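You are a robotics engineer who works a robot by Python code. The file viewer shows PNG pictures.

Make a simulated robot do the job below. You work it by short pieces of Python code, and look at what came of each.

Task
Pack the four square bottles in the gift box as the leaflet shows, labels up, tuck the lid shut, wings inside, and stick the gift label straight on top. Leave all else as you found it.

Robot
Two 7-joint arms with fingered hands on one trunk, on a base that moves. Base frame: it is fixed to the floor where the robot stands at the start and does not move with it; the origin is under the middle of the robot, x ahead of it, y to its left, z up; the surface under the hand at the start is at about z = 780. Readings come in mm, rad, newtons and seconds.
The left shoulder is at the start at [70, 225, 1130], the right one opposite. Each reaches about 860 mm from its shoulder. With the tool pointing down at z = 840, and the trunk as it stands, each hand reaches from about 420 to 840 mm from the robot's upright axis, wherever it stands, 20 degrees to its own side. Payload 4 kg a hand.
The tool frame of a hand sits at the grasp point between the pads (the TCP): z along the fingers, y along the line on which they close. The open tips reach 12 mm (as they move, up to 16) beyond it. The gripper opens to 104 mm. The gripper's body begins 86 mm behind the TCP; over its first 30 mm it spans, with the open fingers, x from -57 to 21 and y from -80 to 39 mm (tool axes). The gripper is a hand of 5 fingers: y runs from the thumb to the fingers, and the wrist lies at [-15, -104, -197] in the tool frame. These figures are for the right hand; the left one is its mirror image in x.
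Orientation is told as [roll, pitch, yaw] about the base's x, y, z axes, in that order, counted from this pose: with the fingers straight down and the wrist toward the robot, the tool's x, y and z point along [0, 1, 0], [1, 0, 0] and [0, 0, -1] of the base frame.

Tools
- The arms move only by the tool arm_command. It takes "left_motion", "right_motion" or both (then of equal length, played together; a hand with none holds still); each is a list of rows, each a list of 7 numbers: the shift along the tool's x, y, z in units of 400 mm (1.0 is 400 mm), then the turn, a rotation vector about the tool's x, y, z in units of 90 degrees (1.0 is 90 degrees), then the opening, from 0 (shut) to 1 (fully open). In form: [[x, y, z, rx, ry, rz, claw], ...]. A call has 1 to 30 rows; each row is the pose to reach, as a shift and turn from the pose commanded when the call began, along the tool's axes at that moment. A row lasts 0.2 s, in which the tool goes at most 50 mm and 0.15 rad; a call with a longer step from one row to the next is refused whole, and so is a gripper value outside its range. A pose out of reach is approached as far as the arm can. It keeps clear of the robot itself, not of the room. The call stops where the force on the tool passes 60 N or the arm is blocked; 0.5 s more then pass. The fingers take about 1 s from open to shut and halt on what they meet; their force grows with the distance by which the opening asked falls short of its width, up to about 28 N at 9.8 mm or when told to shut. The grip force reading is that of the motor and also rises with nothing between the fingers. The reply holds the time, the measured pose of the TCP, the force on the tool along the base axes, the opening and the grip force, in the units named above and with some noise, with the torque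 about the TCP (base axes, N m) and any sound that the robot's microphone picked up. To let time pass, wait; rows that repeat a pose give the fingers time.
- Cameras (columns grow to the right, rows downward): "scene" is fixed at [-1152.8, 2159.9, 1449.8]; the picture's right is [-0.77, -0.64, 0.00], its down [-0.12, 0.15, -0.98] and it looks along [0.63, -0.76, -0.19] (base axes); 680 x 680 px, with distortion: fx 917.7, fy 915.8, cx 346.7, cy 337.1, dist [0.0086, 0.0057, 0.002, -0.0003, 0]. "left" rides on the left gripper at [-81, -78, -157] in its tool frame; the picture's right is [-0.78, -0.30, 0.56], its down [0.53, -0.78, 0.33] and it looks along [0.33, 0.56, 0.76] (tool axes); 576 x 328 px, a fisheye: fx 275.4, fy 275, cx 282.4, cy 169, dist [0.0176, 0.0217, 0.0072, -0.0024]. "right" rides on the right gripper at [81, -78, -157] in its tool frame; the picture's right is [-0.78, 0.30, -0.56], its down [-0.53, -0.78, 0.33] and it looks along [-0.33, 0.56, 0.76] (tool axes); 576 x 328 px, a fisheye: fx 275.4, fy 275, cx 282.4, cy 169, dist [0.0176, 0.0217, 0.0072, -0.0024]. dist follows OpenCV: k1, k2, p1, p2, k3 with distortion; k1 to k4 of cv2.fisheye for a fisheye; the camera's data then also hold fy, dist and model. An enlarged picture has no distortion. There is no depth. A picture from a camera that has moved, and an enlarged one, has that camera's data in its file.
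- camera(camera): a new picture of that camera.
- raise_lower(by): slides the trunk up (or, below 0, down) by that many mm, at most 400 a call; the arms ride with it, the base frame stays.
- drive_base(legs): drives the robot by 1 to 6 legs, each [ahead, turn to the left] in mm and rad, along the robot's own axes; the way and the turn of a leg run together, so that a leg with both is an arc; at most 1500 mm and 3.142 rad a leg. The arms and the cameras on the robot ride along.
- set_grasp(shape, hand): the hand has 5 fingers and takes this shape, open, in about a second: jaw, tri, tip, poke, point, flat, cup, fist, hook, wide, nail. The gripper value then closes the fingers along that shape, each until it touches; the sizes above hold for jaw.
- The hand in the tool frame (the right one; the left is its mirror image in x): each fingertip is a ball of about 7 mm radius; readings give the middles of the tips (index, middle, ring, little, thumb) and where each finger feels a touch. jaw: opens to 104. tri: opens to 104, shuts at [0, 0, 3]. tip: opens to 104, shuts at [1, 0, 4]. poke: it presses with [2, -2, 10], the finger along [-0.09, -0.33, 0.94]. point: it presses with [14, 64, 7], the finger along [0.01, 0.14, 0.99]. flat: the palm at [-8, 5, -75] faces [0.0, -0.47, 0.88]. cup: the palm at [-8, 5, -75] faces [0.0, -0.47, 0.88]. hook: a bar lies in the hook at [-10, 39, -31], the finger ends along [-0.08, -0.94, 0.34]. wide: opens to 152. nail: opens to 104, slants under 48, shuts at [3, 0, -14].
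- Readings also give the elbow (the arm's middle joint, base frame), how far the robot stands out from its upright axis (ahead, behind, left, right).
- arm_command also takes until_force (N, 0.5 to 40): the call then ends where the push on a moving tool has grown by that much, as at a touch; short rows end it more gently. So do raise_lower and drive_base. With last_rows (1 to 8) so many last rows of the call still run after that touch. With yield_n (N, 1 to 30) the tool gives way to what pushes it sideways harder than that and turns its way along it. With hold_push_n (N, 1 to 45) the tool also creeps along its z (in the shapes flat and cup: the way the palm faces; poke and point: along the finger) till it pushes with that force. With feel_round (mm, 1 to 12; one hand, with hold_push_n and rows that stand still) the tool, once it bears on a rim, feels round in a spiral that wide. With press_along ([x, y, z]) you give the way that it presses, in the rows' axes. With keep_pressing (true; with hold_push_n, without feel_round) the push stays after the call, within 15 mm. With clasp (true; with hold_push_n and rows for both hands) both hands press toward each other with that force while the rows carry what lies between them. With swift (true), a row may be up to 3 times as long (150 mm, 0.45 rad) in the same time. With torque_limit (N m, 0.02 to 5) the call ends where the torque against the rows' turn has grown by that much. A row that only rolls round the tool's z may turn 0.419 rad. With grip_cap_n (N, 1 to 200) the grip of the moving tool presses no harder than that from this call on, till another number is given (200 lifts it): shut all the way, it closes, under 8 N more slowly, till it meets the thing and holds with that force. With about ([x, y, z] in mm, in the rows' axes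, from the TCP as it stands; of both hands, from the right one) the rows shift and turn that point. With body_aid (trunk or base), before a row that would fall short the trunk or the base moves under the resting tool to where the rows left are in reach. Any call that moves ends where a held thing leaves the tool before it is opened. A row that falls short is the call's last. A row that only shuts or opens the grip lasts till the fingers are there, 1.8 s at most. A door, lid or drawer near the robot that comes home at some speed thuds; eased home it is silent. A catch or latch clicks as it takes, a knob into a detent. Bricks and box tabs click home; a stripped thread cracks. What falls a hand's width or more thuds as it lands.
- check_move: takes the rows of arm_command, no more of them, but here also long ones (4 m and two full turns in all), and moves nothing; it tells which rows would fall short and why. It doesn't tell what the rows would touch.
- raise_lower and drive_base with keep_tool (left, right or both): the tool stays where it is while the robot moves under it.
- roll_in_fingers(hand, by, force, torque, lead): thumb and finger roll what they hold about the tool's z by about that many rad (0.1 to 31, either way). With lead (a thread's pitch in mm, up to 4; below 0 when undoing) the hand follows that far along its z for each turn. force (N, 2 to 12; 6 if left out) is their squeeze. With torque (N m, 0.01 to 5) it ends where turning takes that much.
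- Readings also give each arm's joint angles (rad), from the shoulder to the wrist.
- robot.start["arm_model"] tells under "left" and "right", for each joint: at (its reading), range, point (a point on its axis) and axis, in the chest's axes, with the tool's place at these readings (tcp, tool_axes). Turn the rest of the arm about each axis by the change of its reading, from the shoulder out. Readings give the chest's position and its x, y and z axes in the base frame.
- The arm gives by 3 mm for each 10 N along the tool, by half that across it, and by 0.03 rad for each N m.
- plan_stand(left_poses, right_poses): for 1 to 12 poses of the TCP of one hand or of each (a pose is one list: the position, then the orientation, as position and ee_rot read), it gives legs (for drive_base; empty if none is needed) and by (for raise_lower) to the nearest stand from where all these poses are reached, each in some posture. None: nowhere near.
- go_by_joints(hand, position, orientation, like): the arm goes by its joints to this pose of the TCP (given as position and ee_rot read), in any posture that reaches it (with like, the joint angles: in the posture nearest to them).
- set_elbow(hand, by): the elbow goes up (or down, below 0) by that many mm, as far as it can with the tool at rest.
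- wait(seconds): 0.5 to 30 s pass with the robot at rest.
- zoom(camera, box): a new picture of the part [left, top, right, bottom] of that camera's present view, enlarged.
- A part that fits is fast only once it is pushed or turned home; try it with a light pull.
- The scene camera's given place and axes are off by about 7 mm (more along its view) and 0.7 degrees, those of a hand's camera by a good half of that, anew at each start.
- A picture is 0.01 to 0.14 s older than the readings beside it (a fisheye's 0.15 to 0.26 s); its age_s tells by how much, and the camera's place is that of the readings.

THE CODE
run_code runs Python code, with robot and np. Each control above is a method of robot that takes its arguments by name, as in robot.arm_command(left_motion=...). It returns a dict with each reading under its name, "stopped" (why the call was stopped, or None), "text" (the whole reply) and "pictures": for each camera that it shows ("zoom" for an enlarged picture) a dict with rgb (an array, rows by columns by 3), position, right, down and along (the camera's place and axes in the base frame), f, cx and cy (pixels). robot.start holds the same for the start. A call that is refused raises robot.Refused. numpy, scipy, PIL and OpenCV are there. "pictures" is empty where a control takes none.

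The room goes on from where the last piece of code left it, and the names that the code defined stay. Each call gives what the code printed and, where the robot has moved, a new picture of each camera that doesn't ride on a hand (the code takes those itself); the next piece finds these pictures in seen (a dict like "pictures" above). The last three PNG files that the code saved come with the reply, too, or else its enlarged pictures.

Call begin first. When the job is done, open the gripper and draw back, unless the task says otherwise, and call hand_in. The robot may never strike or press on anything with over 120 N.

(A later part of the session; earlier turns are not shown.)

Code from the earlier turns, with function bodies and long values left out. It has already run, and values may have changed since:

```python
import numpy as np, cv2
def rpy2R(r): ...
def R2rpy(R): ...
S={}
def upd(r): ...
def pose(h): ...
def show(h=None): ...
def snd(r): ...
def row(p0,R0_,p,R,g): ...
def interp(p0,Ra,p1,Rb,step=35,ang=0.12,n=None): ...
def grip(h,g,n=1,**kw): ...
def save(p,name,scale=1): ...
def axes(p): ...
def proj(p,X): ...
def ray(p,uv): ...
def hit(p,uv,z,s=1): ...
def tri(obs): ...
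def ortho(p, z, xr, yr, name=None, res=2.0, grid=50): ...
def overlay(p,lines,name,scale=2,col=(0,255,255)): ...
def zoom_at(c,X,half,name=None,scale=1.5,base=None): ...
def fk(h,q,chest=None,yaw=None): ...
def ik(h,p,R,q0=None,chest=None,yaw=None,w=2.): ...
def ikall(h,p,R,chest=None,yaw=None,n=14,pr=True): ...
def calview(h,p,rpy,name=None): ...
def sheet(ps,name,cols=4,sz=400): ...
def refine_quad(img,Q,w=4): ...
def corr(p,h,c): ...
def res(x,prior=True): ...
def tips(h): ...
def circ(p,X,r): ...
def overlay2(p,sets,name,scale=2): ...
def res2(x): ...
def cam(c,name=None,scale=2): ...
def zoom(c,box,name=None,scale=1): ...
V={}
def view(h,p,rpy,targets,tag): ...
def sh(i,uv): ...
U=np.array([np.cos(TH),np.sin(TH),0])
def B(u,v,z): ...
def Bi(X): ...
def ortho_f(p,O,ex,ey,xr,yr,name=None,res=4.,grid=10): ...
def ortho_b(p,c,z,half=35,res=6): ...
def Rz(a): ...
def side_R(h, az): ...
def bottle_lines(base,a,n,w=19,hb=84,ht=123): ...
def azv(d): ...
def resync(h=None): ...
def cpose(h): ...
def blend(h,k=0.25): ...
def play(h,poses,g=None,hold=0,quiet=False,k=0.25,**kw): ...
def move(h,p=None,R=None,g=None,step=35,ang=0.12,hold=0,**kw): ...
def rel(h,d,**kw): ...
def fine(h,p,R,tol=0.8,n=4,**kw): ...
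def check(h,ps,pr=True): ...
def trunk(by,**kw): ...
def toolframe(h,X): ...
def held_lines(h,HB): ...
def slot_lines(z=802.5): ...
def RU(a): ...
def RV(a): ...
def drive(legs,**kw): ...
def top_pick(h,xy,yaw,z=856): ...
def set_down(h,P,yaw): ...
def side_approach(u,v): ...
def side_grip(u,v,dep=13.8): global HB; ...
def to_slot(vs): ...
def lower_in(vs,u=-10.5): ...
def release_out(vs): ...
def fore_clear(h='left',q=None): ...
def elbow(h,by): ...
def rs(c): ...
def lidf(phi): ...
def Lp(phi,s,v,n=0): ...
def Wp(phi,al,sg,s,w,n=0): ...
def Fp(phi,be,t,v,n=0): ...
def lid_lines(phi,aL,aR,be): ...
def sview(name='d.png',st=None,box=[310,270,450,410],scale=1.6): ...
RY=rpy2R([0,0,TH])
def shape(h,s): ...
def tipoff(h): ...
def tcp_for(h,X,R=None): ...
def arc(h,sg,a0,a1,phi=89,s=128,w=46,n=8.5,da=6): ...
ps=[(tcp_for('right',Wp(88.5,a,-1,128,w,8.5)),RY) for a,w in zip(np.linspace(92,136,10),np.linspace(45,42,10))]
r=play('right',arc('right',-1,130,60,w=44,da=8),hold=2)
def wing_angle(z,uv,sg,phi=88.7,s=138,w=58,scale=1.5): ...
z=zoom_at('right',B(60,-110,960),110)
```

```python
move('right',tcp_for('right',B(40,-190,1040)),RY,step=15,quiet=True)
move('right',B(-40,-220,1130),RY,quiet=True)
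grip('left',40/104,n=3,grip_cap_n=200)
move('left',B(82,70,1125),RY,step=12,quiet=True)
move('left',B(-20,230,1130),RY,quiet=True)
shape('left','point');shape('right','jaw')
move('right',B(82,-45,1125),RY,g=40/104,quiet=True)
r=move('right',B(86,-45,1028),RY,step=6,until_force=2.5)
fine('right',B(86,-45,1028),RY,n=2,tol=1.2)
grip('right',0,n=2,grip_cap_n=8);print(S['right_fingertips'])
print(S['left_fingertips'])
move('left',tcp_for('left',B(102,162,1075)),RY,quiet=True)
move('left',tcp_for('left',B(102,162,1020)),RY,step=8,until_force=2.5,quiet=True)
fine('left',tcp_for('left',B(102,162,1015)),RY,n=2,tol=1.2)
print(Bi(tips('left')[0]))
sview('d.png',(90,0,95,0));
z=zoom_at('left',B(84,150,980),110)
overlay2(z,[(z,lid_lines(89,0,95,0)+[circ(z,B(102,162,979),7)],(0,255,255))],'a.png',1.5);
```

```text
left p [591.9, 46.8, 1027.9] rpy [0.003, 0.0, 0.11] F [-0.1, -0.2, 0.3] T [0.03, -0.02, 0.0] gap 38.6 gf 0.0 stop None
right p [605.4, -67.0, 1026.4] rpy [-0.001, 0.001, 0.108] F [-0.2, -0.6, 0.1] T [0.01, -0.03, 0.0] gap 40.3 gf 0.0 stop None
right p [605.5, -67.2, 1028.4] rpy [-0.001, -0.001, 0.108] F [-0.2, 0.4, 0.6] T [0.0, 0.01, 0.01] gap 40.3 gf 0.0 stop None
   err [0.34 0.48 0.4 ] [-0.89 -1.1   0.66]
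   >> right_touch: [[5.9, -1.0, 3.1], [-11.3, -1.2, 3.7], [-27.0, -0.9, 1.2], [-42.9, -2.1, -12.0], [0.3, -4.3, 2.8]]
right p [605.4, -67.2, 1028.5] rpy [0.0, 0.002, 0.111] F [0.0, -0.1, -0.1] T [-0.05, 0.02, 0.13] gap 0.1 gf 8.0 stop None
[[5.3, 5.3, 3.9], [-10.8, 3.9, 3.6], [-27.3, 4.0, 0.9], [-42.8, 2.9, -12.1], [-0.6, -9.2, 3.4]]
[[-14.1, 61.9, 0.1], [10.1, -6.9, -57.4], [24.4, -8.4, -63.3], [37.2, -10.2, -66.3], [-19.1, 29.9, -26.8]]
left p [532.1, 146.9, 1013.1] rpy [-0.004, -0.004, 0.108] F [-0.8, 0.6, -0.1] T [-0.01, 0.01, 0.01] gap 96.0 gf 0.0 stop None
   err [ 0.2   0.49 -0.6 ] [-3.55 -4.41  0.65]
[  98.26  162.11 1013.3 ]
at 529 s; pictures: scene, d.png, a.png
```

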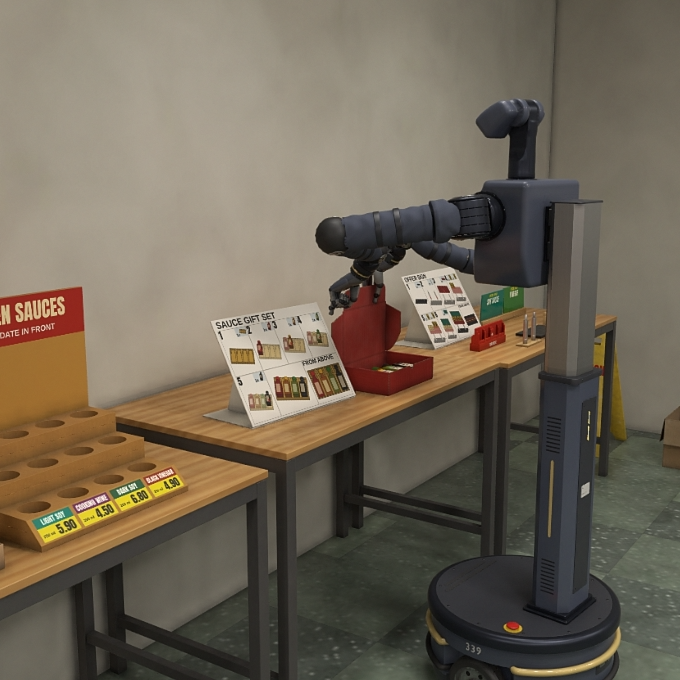

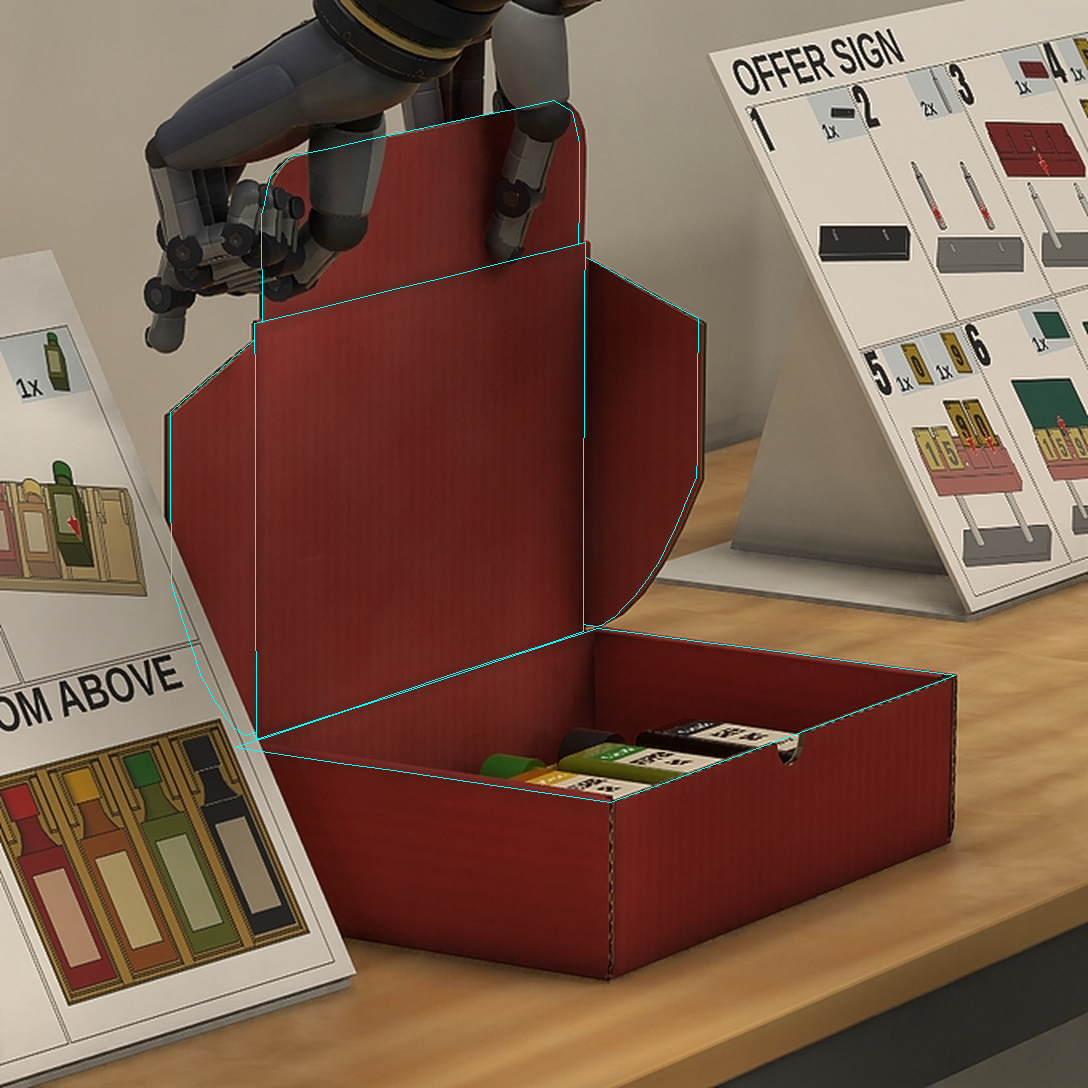

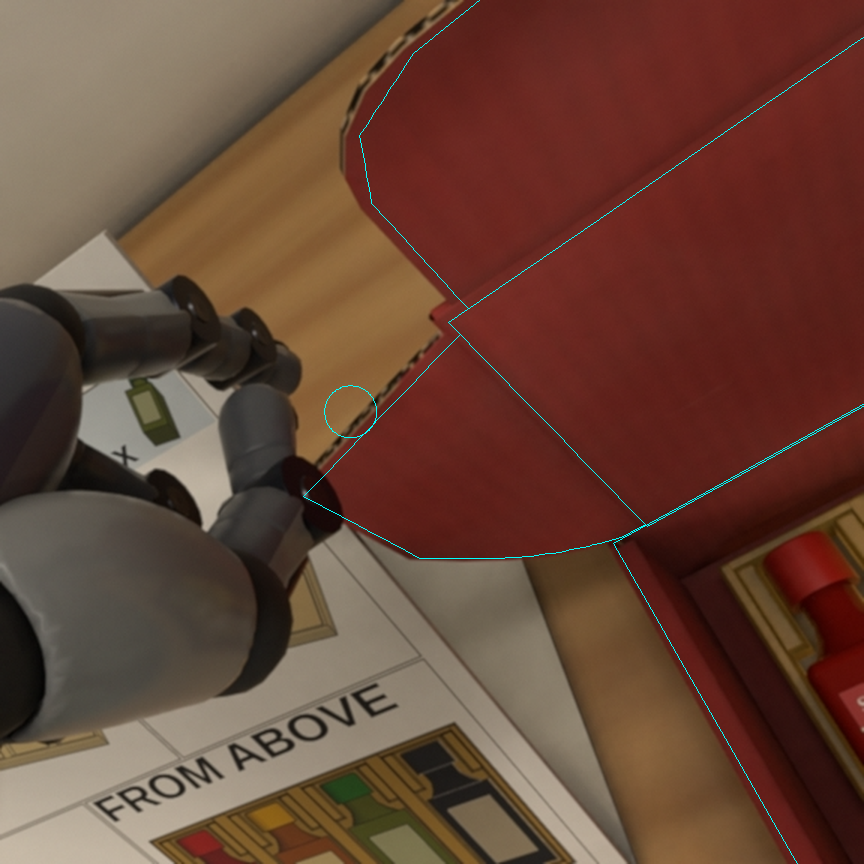

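```python
r=move('left',tcp_for('left',B(104,162,979)),RY,step=4,until_force=2.5)
print(Bi(tips('left')[0]))
if not r['stopped']:
    ps=[(tcp_for('left',Wp(90,a,1,128,w,n)),RY) for a,w,n in zip(np.linspace(0,45,10),np.linspace(41,45,10),np.linspace(14,10,10))]
    r=play('left',ps,hold=3,until_force=7);print(S.get('left_touch'),S['right_wrist_force'])
if not r['stopped']:
    r=play('left',arc('left',1,45,90,phi=90,w=44),hold=3,until_force=6);print(S.get('left_touch'),S['right_wrist_force'])
if not r['stopped']:
    ps=[(tcp_for('left',Wp(90,a,1,128,w,8.5)),RY) for a,w in zip(np.linspace(92,134,10),np.linspace(44,42,10))]
    r=play('left',ps,hold=3,until_force=6)
    z=zoom_at('left',B(60,110,960),110)
    overlay2(z,[(z,lid_lines(90,131,95,0),(0,255,255))],'a.png',1.5);
    upd(robot.wait(seconds=1))
    r=play('left',arc('left',1,130,62,phi=90,w=44,da=8),hold=2)
z=zoom_at('left',B(60,110,960),110);V['w1']=z
overlay2(z,[(z,lid_lines(90,95,95,0),(0,255,255))],'b.png',1.5);
sview('d.png',(90,95,95,0));
```

```text
>> right_touch: [[4.3, -0.4, 4.3], [-11.2, -1.5, 4.1], [-27.6, -1.3, 0.1], [-43.3, -1.3, -12.3], [0.0, -3.6, 3.0]]
left p [533.1, 147.9, 977.2] rpy [-0.004, -0.004, 0.108] F [0.0, 0.7, 0.9] T [0.05, 0.0, 0.02] gap 96.0 gf 0.1 stop None
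[ 99.36 163.   977.4 ]
   >> left_touch: [[-18.0, 56.9, -13.4], -, -, -, -]
   >> right_touch: [[5.6, -1.3, 3.2], [-11.3, -1.7, 2.8], [-27.9, -2.5, 0.7], [-43.6, -2.5, -12.6], [-0.2, -4.4, 2.4]]
left p [491.3, 142.3, 976.8] rpy [-0.005, -0.003, 0.108] F [3.7, 1.8, 1.8] T [-0.02, -0.09, 0.13] gap 96.0 gf 0.1 stop None
[[-18.0, 56.9, -13.4], None, None, None, None] [-3.3, -0.8, -0.4]
   >> left_touch: [[-20.1, 58.8, -3.5], -, -, -, -]
   >> right_touch: [[4.8, -1.2, 3.2], [-9.2, -1.5, 3.7], [-27.8, -1.9, 0.5], [-42.6, -2.8, -11.9], [0.6, -4.5, 3.3]]
left p [475.1, 109.8, 977.4] rpy [-0.006, 0.002, 0.106] F [0.0, 1.8, 1.0] T [0.01, -0.06, 0.15] gap 96.0 gf 0.1 stop None
[[-20.1, 58.8, -3.5], None, None, None, None] [-1.1, 0.2, -0.3]
   >> left_touch: [[-18.7, 68.2, -3.6], -, -, -, -]
   >> right_touch: [[7.3, -0.8, 3.4], [-10.3, -1.4, 4.5], [-27.9, -1.3, 1.5], [-42.7, -1.0, -11.8], [-0.1, -3.4, 3.9]]
left p [483.7, 78.4, 975.7] rpy [-0.003, 0.002, 0.11] F [-1.9, 2.9, 0.5] T [-0.05, -0.05, 0.18] gap 96.0 gf 0.1 stop None
   >> right_touch: [[6.6, -1.6, 3.4], [-10.7, -0.6, 5.1], [-27.7, -1.0, 0.6], [-43.2, -2.5, -11.7], [0.1, -2.9, 3.5]]
left p [479.6, 128.4, 977.2] rpy [-0.004, 0.002, 0.102] F [-0.7, -0.3, 0.8] T [-0.04, 0.02, 0.02] gap 96.0 gf 0.1 stop None
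at 544 s; pictures: scene, a.png, b.png, d.png
```

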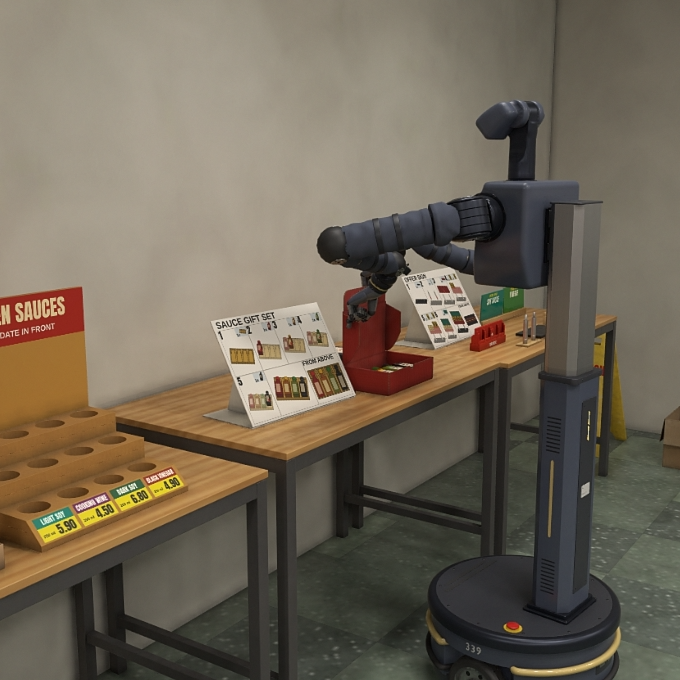

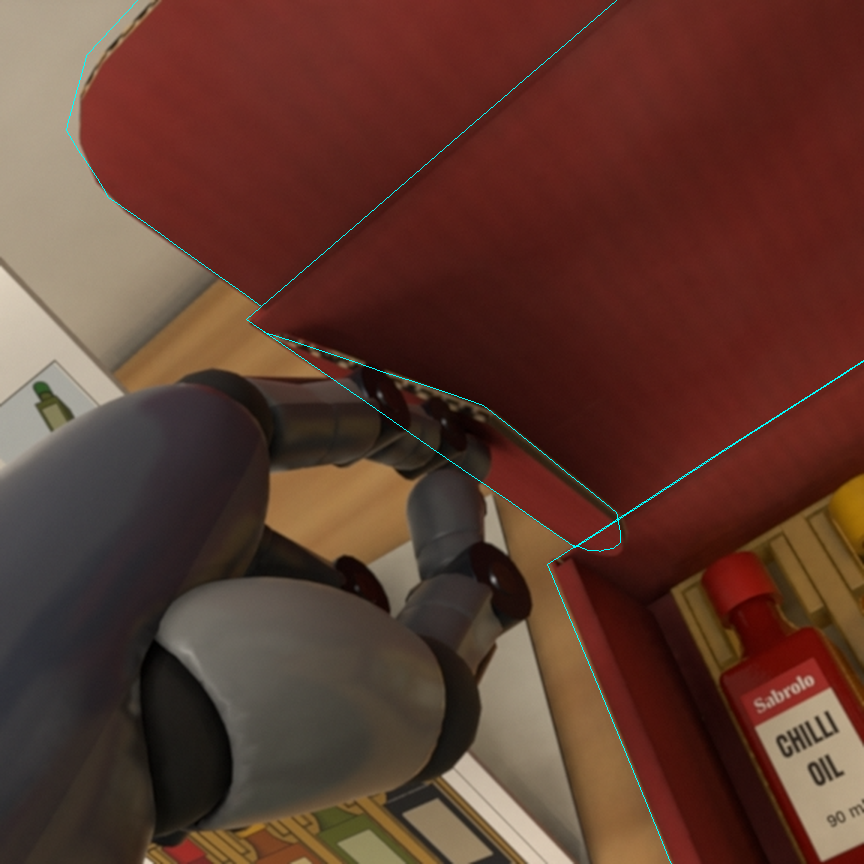

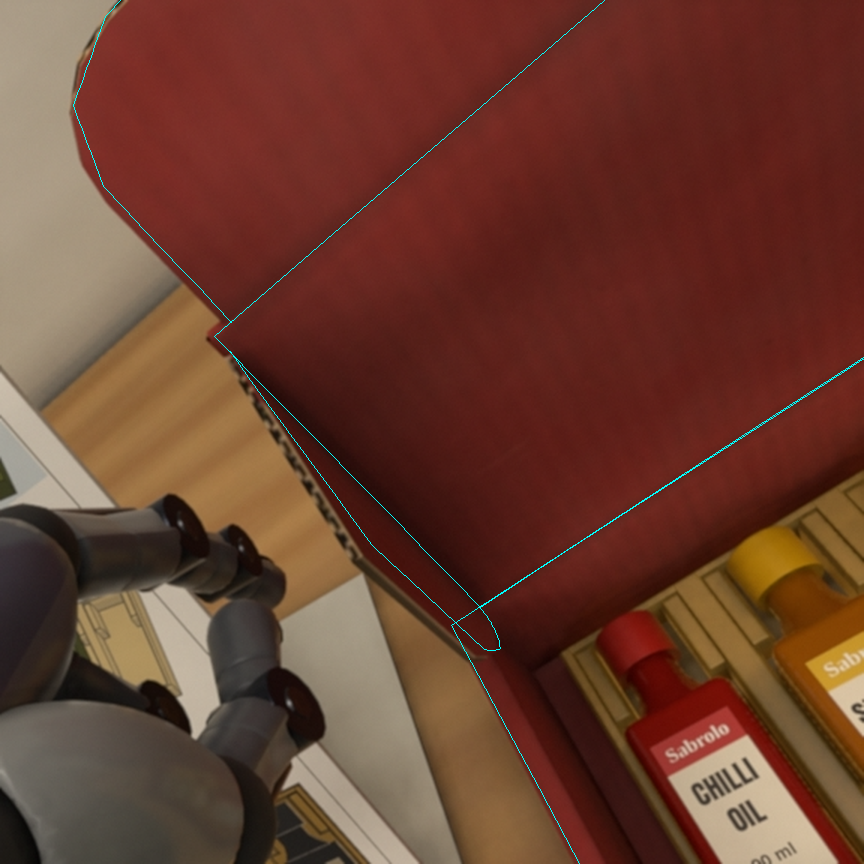

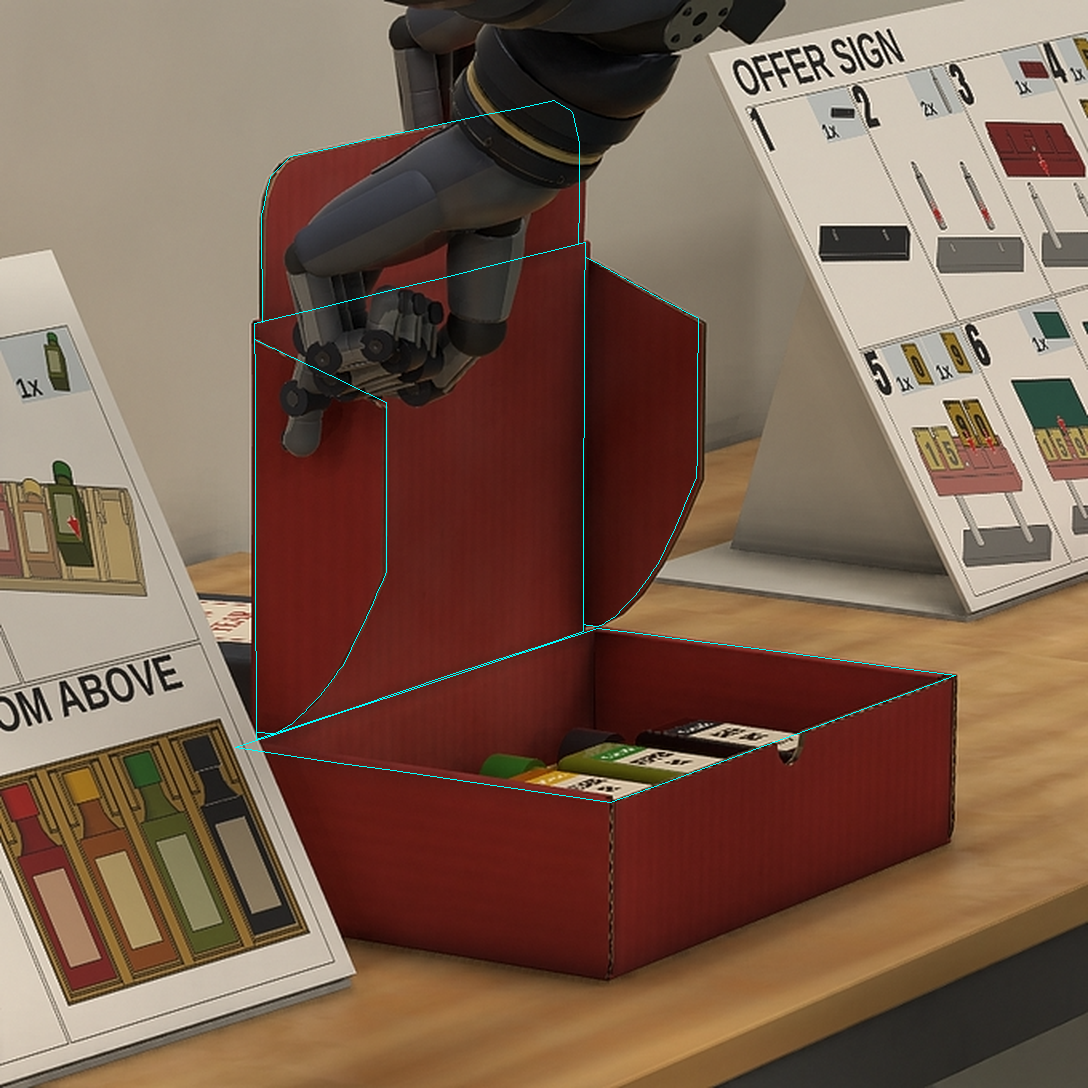

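```python
print(wing_angle(V['w1'],(361,561),1,phi=90))
ps=arc('left',1,66,90,phi=90,w=44)+[(tcp_for('left',Wp(90,a,1,128,w,8.5)),RY) for a,w in zip(np.linspace(94,140,11),np.linspace(44,42,11))]
r=play('left',ps,hold=3,until_force=6)
upd(robot.wait(seconds=1))
r=play('left',arc('left',1,134,62,phi=90,w=44,da=8),hold=2)
z=zoom_at('left',B(60,110,960),110);V['w1']=z
overlay2(z,[(z,lid_lines(90,95,95,0),(0,255,255))],'b.png',1.5);
```

```text
(np.float64(91.0), np.float64(3.4741981216563174))
   >> left_touch: [[-18.7, 67.8, -3.5], -, -, -, -]
   >> right_touch: [[5.3, -0.5, 3.8], [-10.9, -0.5, 4.3], [-27.0, -0.4, 1.1], [-43.4, -1.9, -11.9], [1.1, -3.9, 3.2]]
left p [488.3, 74.2, 976.8] rpy [0.002, 0.009, 0.109] F [-1.4, 2.4, -0.5] T [0.0, 0.0, 0.16] gap 0.2 gf 0.0 stop None
   >> right_touch: [[5.1, -0.5, 4.3], [-11.5, -0.9, 4.5], [-27.9, -1.5, 0.0], [-42.3, -2.1, -12.3], [-0.3, -3.3, 2.5]]
left p [481.4, 128.7, 975.3] rpy [-0.001, -0.006, 0.107] F [0.4, -1.0, 0.2] T [0.01, 0.03, -0.02] gap 0.2 gf 0.0 stop None
at 552 s; pictures: scene, b.png
```

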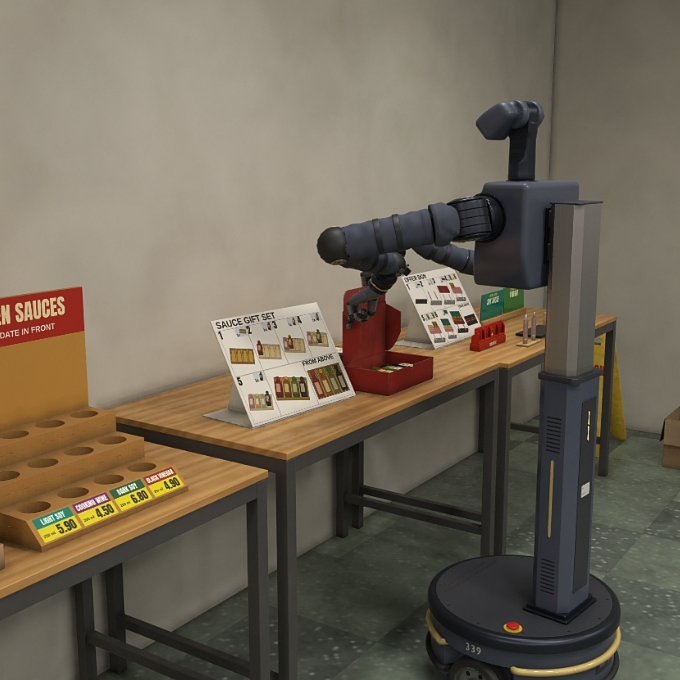

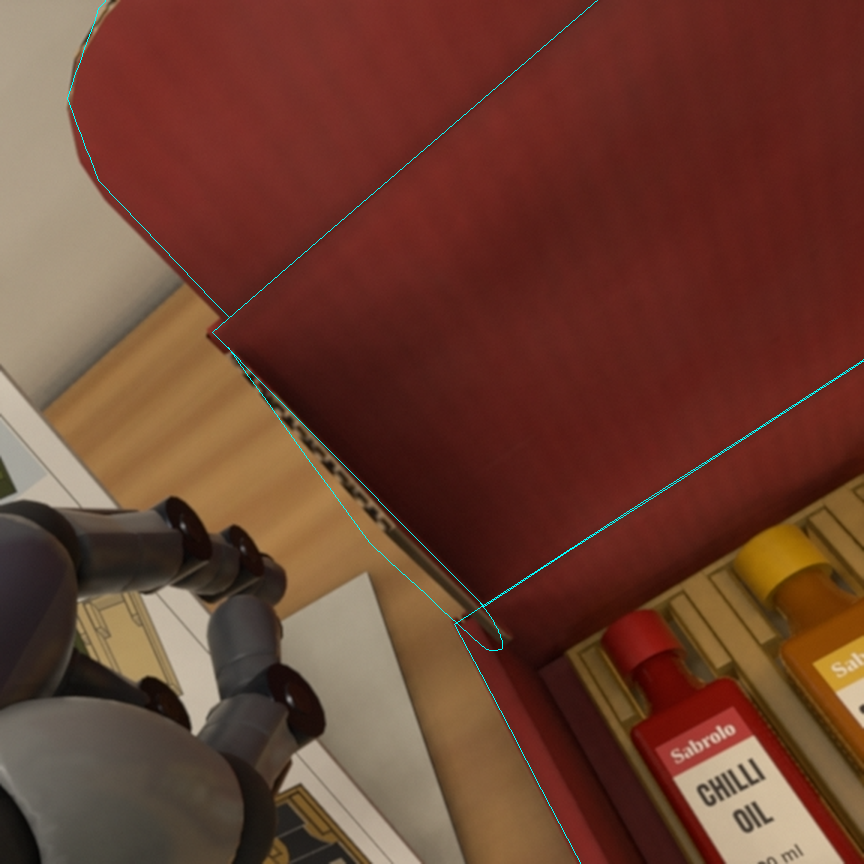

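```python
print(wing_angle(V['w1'],(396,531),1,phi=90))
move('left',tcp_for('left',B(30,185,1030)),RY,step=12,quiet=True)
move('left',tcp_for('left',B(-20,150,1030)),RY,step=12,quiet=True,hold=1)
upd(robot.wait(seconds=0.5))
za_=zoom_at('left',B(40,110,900),100,'a.png',2)
zb_=zoom_at('right',B(40,110,900),100,'b.png',2)
```

```text
(np.float64(100.75), np.float64(4.396537834666135))
at 555 s; pictures: scene, a.png, b.png
```

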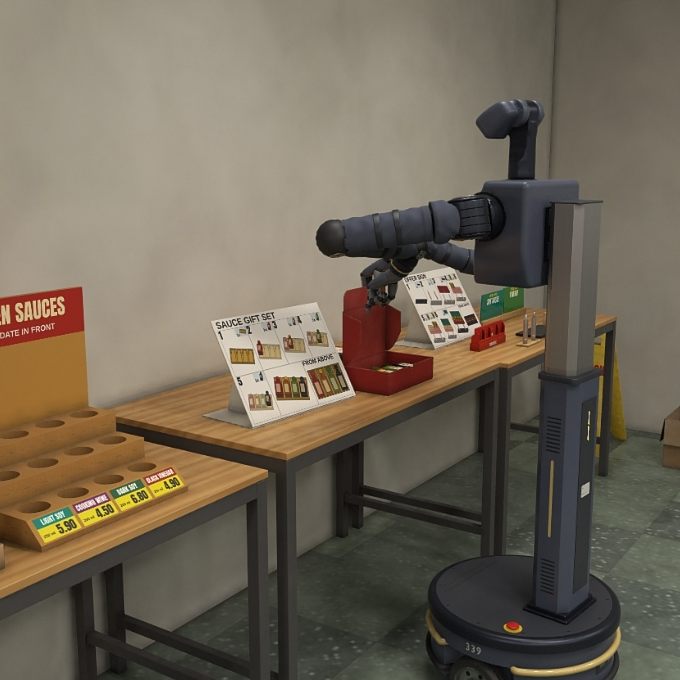

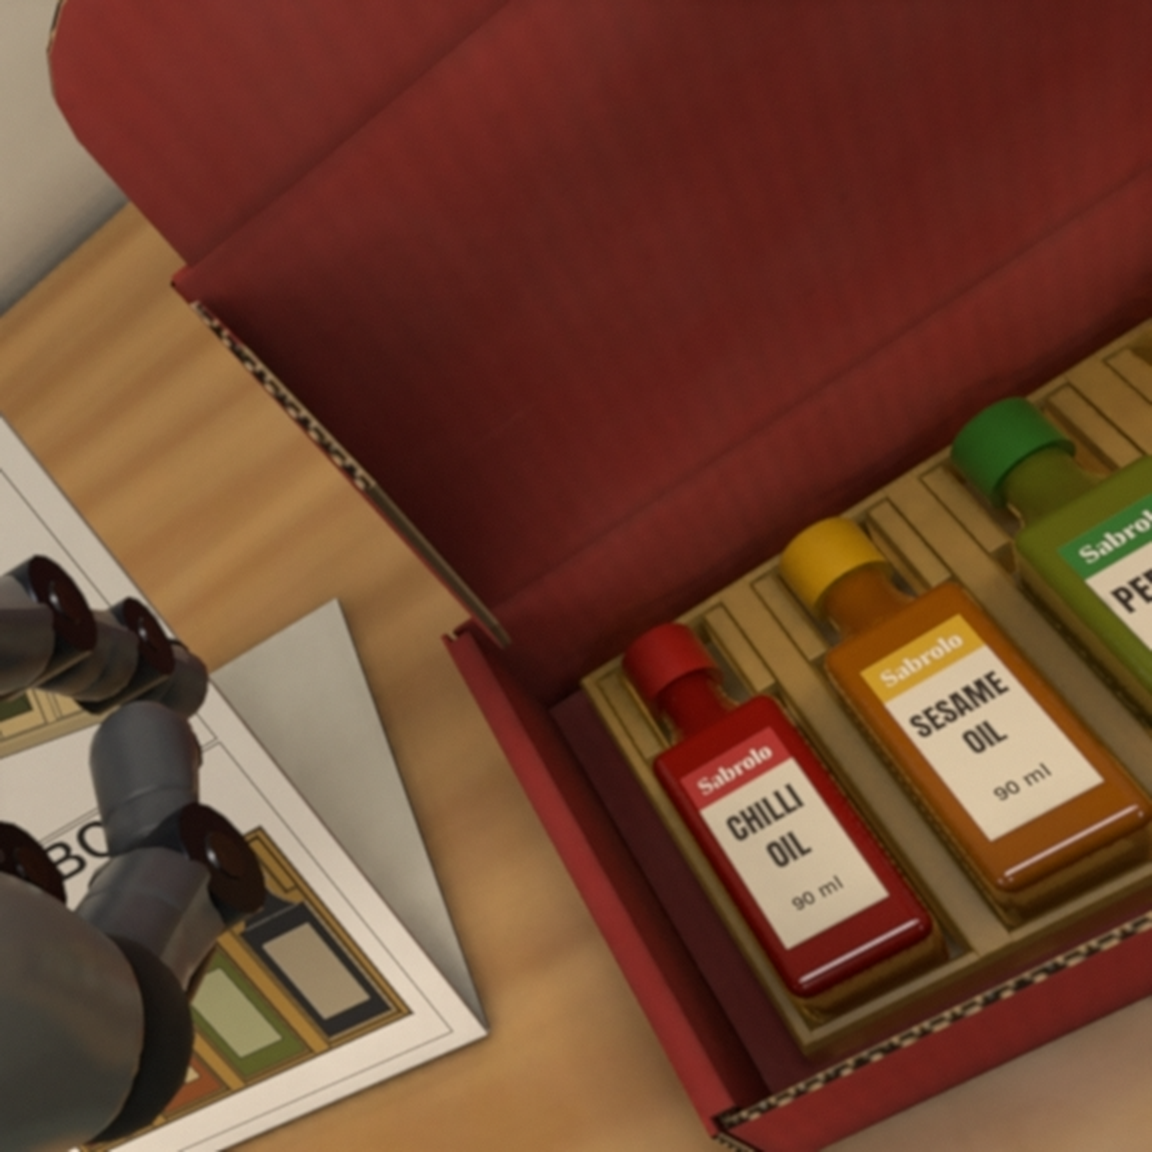

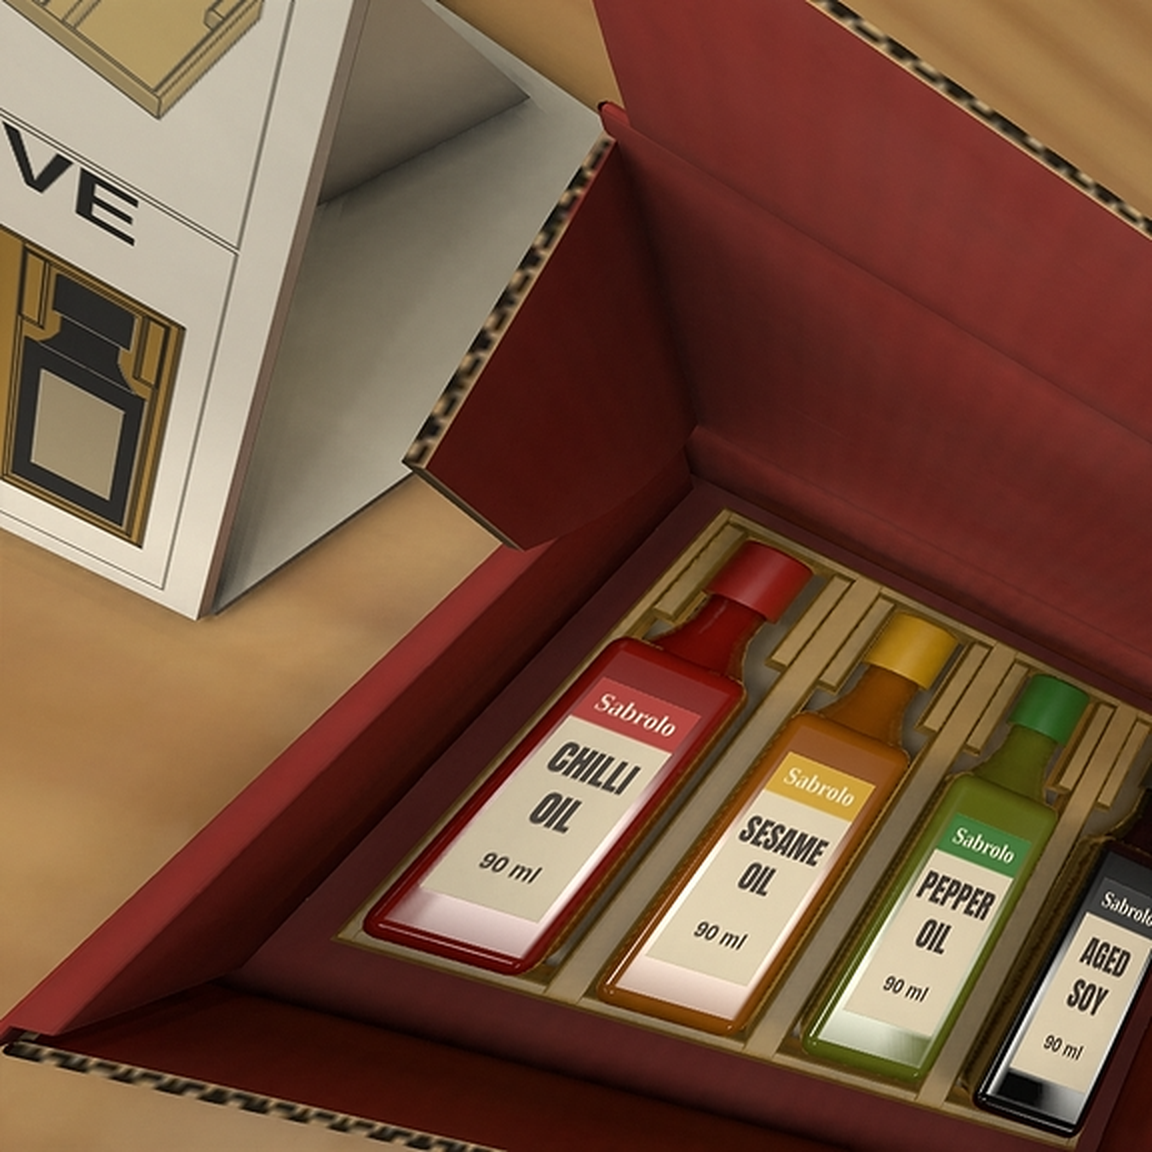

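```python
for k,(p1,p2) in {'wing tip top inner':((377,483),(421,468)),'wing tip top outer':((367,491),(403,461)),'wing tip low inner':((512,640),(525,549)),'wing root top':((200,305),(606,140)),'tray BL':((581,680),(724,508)),'tray FL':((805,1048),(331,938))}.items():
    X,e=tri([(za_,p1,2),(zb_,p2,2)]);print(k,Bi(X),e)
```

```text
wing tip top inner [ 28.33 110.23 985.  ] [1.5 1.5]
wing tip top outer [ 28.23 112.73 984.93] [1.43 1.43]
wing tip low inner [ 29.52 111.73 909.87] [2.54 2.54]
wing root top [  84.91  122.13 1004.68] [1.84 1.84]
tray BL [ 75.7  109.05 800.31] [1.14 1.14]
tray FL [-62.66 109.97 803.44] [1.33 1.33]
at 555 s; pictures: none, as the robot has not moved
```

```python
def unbend(a_end):
    move('left',tcp_for('left',Wp(90,112,1,180,46,-9)),RY,step=12,quiet=True)
    r=move('left',tcp_for('left',Wp(90,112,1,128,46,-9)),RY,step=5,until_force=2.5,quiet=True)
    if r['stopped']: return
    ps=[(tcp_for('left',Wp(90,a,1,128,43,-8.5)+4*U),RY) for a in np.linspace(106,a_end,9)]
    r=play('left',ps,hold=3,until_force=5)
    upd(robot.wait(seconds=1))
    z=zoom_at('left',B(60,110,960),110);V['w0']=z
    overlay2(z,[(z,lid_lines(90,a_end,95,0),(0,255,255))],'a.png',1.5);
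    ps=[(tcp_for('left',Wp(90,a,1,128,45,-8.5)+2*U),RY) for a in np.linspace(a_end+6,114,7)]
    play('left',ps,quiet=True)
    move('left',tcp_for('left',Wp(90,112,1,180,46,-9)),RY,step=12,quiet=True)
    move('left',tcp_for('left',B(-20,150,1030)),RY,step=12,quiet=True,hold=1)
    upd(robot.wait(seconds=0.5))
    z=zoom_at('left',B(40,110,900),100);V['w1']=z
    overlay2(z,[(z,lid_lines(90,96,95,0),(0,255,255))],'b.png',1.5);
unbend(68)
print(wing_angle(za_,(372,487),1,phi=90,scale=2,s=137))
```

```text
>> left_touch: [[-6.3, 62.9, -15.1], -, -, -, -]
   >> right_touch: [[6.3, -1.2, 3.0], [-11.3, -1.1, 4.0], [-28.3, -0.9, -0.4], [-43.1, -1.9, -12.1], [0.0, -4.0, 3.3]]
left p [478.5, 108.3, 976.7] rpy [0.003, 0.002, 0.102] F [0.5, -0.6, -0.2] T [0.01, 0.02, -0.08] gap 95.9 gf 0.0 stop None
(np.float64(101.75), np.float64(3.181430049063303))
at 569 s; pictures: scene, a.png, b.png
```

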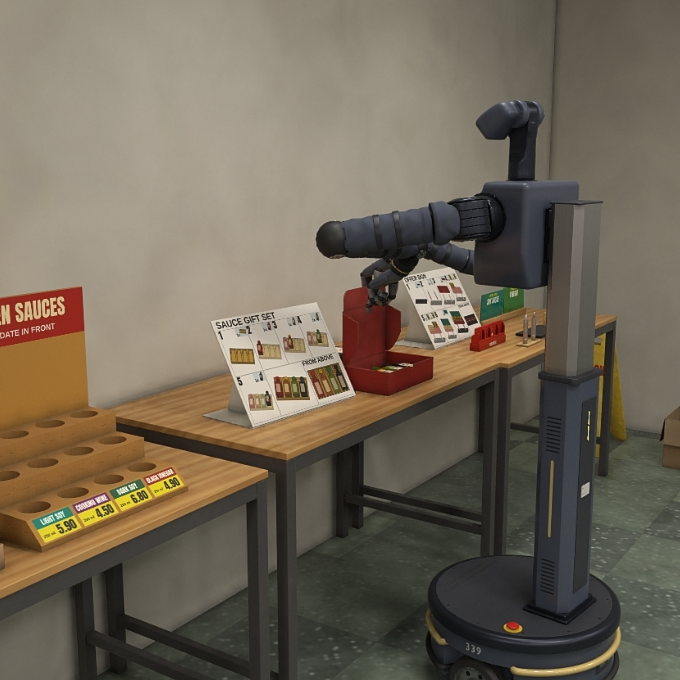

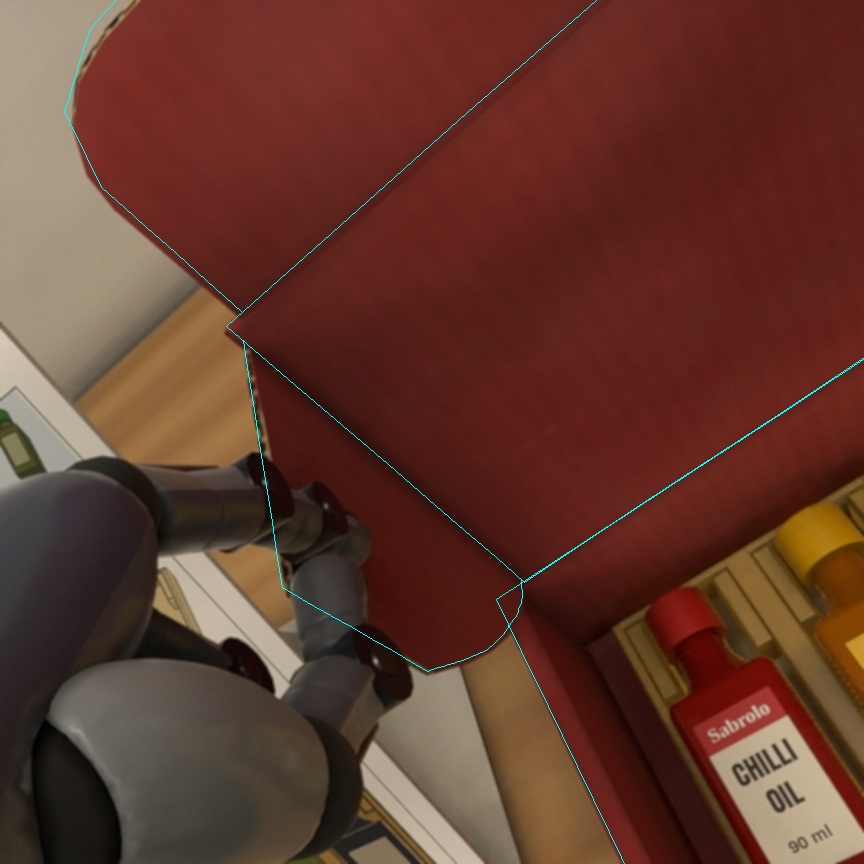

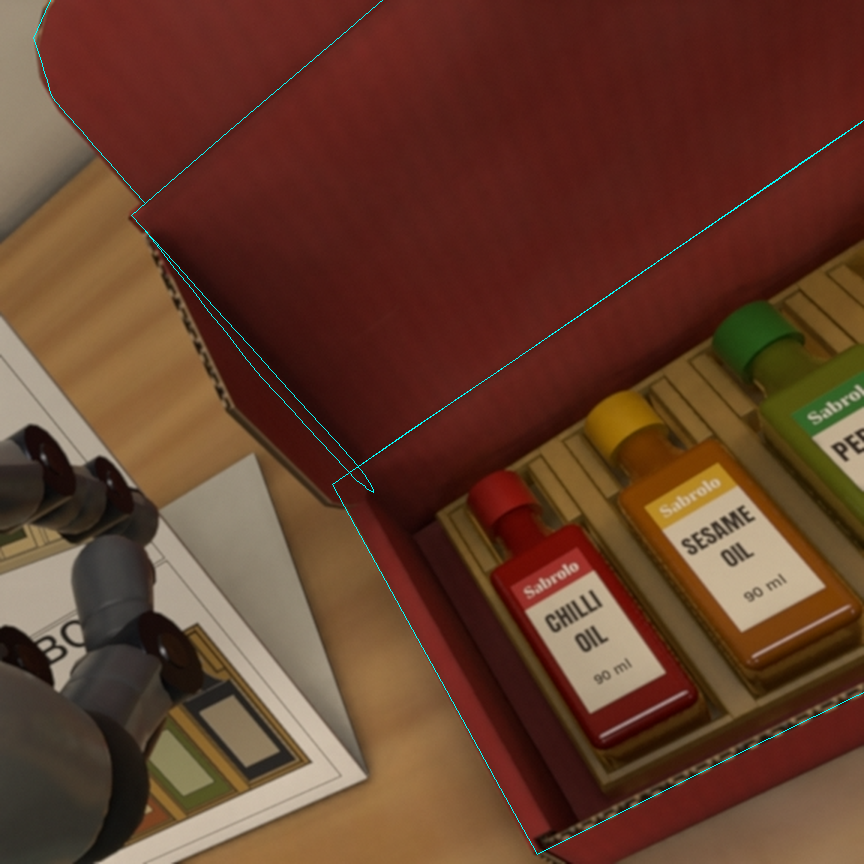

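```python
print(wing_angle(V['w1'],(229,406),1,phi=90,s=137))
def rebend(a_end):
    move('left',tcp_for('left',Wp(90,62,1,180,44,9)),RY,step=12,quiet=True)
    r=move('left',tcp_for('left',Wp(90,62,1,128,44,9)),RY,step=5,until_force=2.5,quiet=True)
    if r['stopped']: return
    ps=arc('left',1,66,90,phi=90,w=44)+[(tcp_for('left',Wp(90,a,1,128,w,8.5)),RY) for a,w in zip(np.linspace(94,a_end,11),np.linspace(44,42,11))]
    r=play('left',ps,hold=3,until_force=6)
    upd(robot.wait(seconds=1))
    r=play('left',arc('left',1,130,62,phi=90,w=44,da=8),quiet=True)
    move('left',tcp_for('left',B(30,160,1030)),RY,step=12,quiet=True)
    move('left',tcp_for('left',B(-20,150,1030)),RY,step=12,quiet=True,hold=1)
    upd(robot.wait(seconds=0.5))
    z=zoom_at('left',B(40,110,900),100);V['w1']=z
    overlay2(z,[(z,lid_lines(90,96,95,0),(0,255,255))],'b.png',1.5);
rebend(135.5)
```

```text
(np.float64(84.25), np.float64(0.3327076713891528))
   >> left_touch: [[-18.6, 67.5, -3.1], -, -, -, -]
   >> right_touch: [[5.8, -1.9, 3.6], [-11.2, -0.2, 4.6], [-28.0, -1.4, 0.3], [-42.6, -2.1, -12.3], [0.0, -3.9, 2.5]]
left p [485.0, 76.8, 974.8] rpy [0.002, 0.006, 0.11] F [-1.0, 1.2, -1.4] T [-0.02, 0.05, 0.11] gap 96.1 gf 0.0 stop None
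at 584 s; pictures: scene, b.png
```

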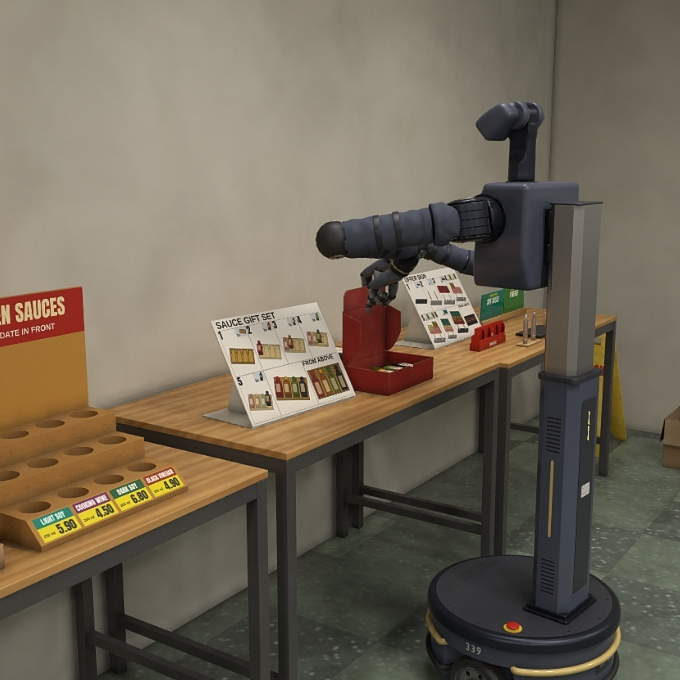

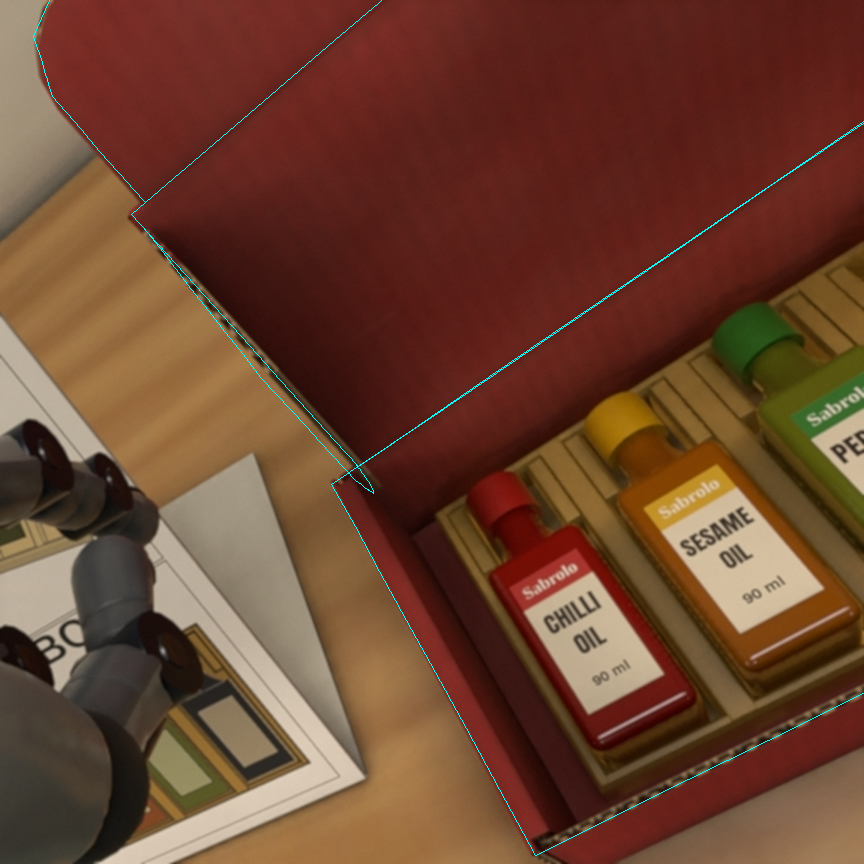

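```python
print(wing_angle(V['w1'],(274,370),1,phi=90,s=137))
unbend(82)
```

```text
(np.float64(100.0), np.float64(0.40081772044058506))
   >> left_touch: [[-6.7, 61.0, -14.8], -, -, -, -]
   >> right_touch: [[5.0, -1.1, 3.4], [-10.3, -1.3, 4.1], [-27.7, -0.6, 0.9], [-42.9, -2.1, -12.5], [-0.3, -3.9, 2.7]]
left p [479.0, 98.2, 976.3] rpy [0.002, 0.002, 0.106] F [0.3, -0.4, 0.2] T [0.02, -0.02, -0.02] gap 0.2 gf 0.0 stop None
at 598 s; pictures: scene, a.png, b.png
```

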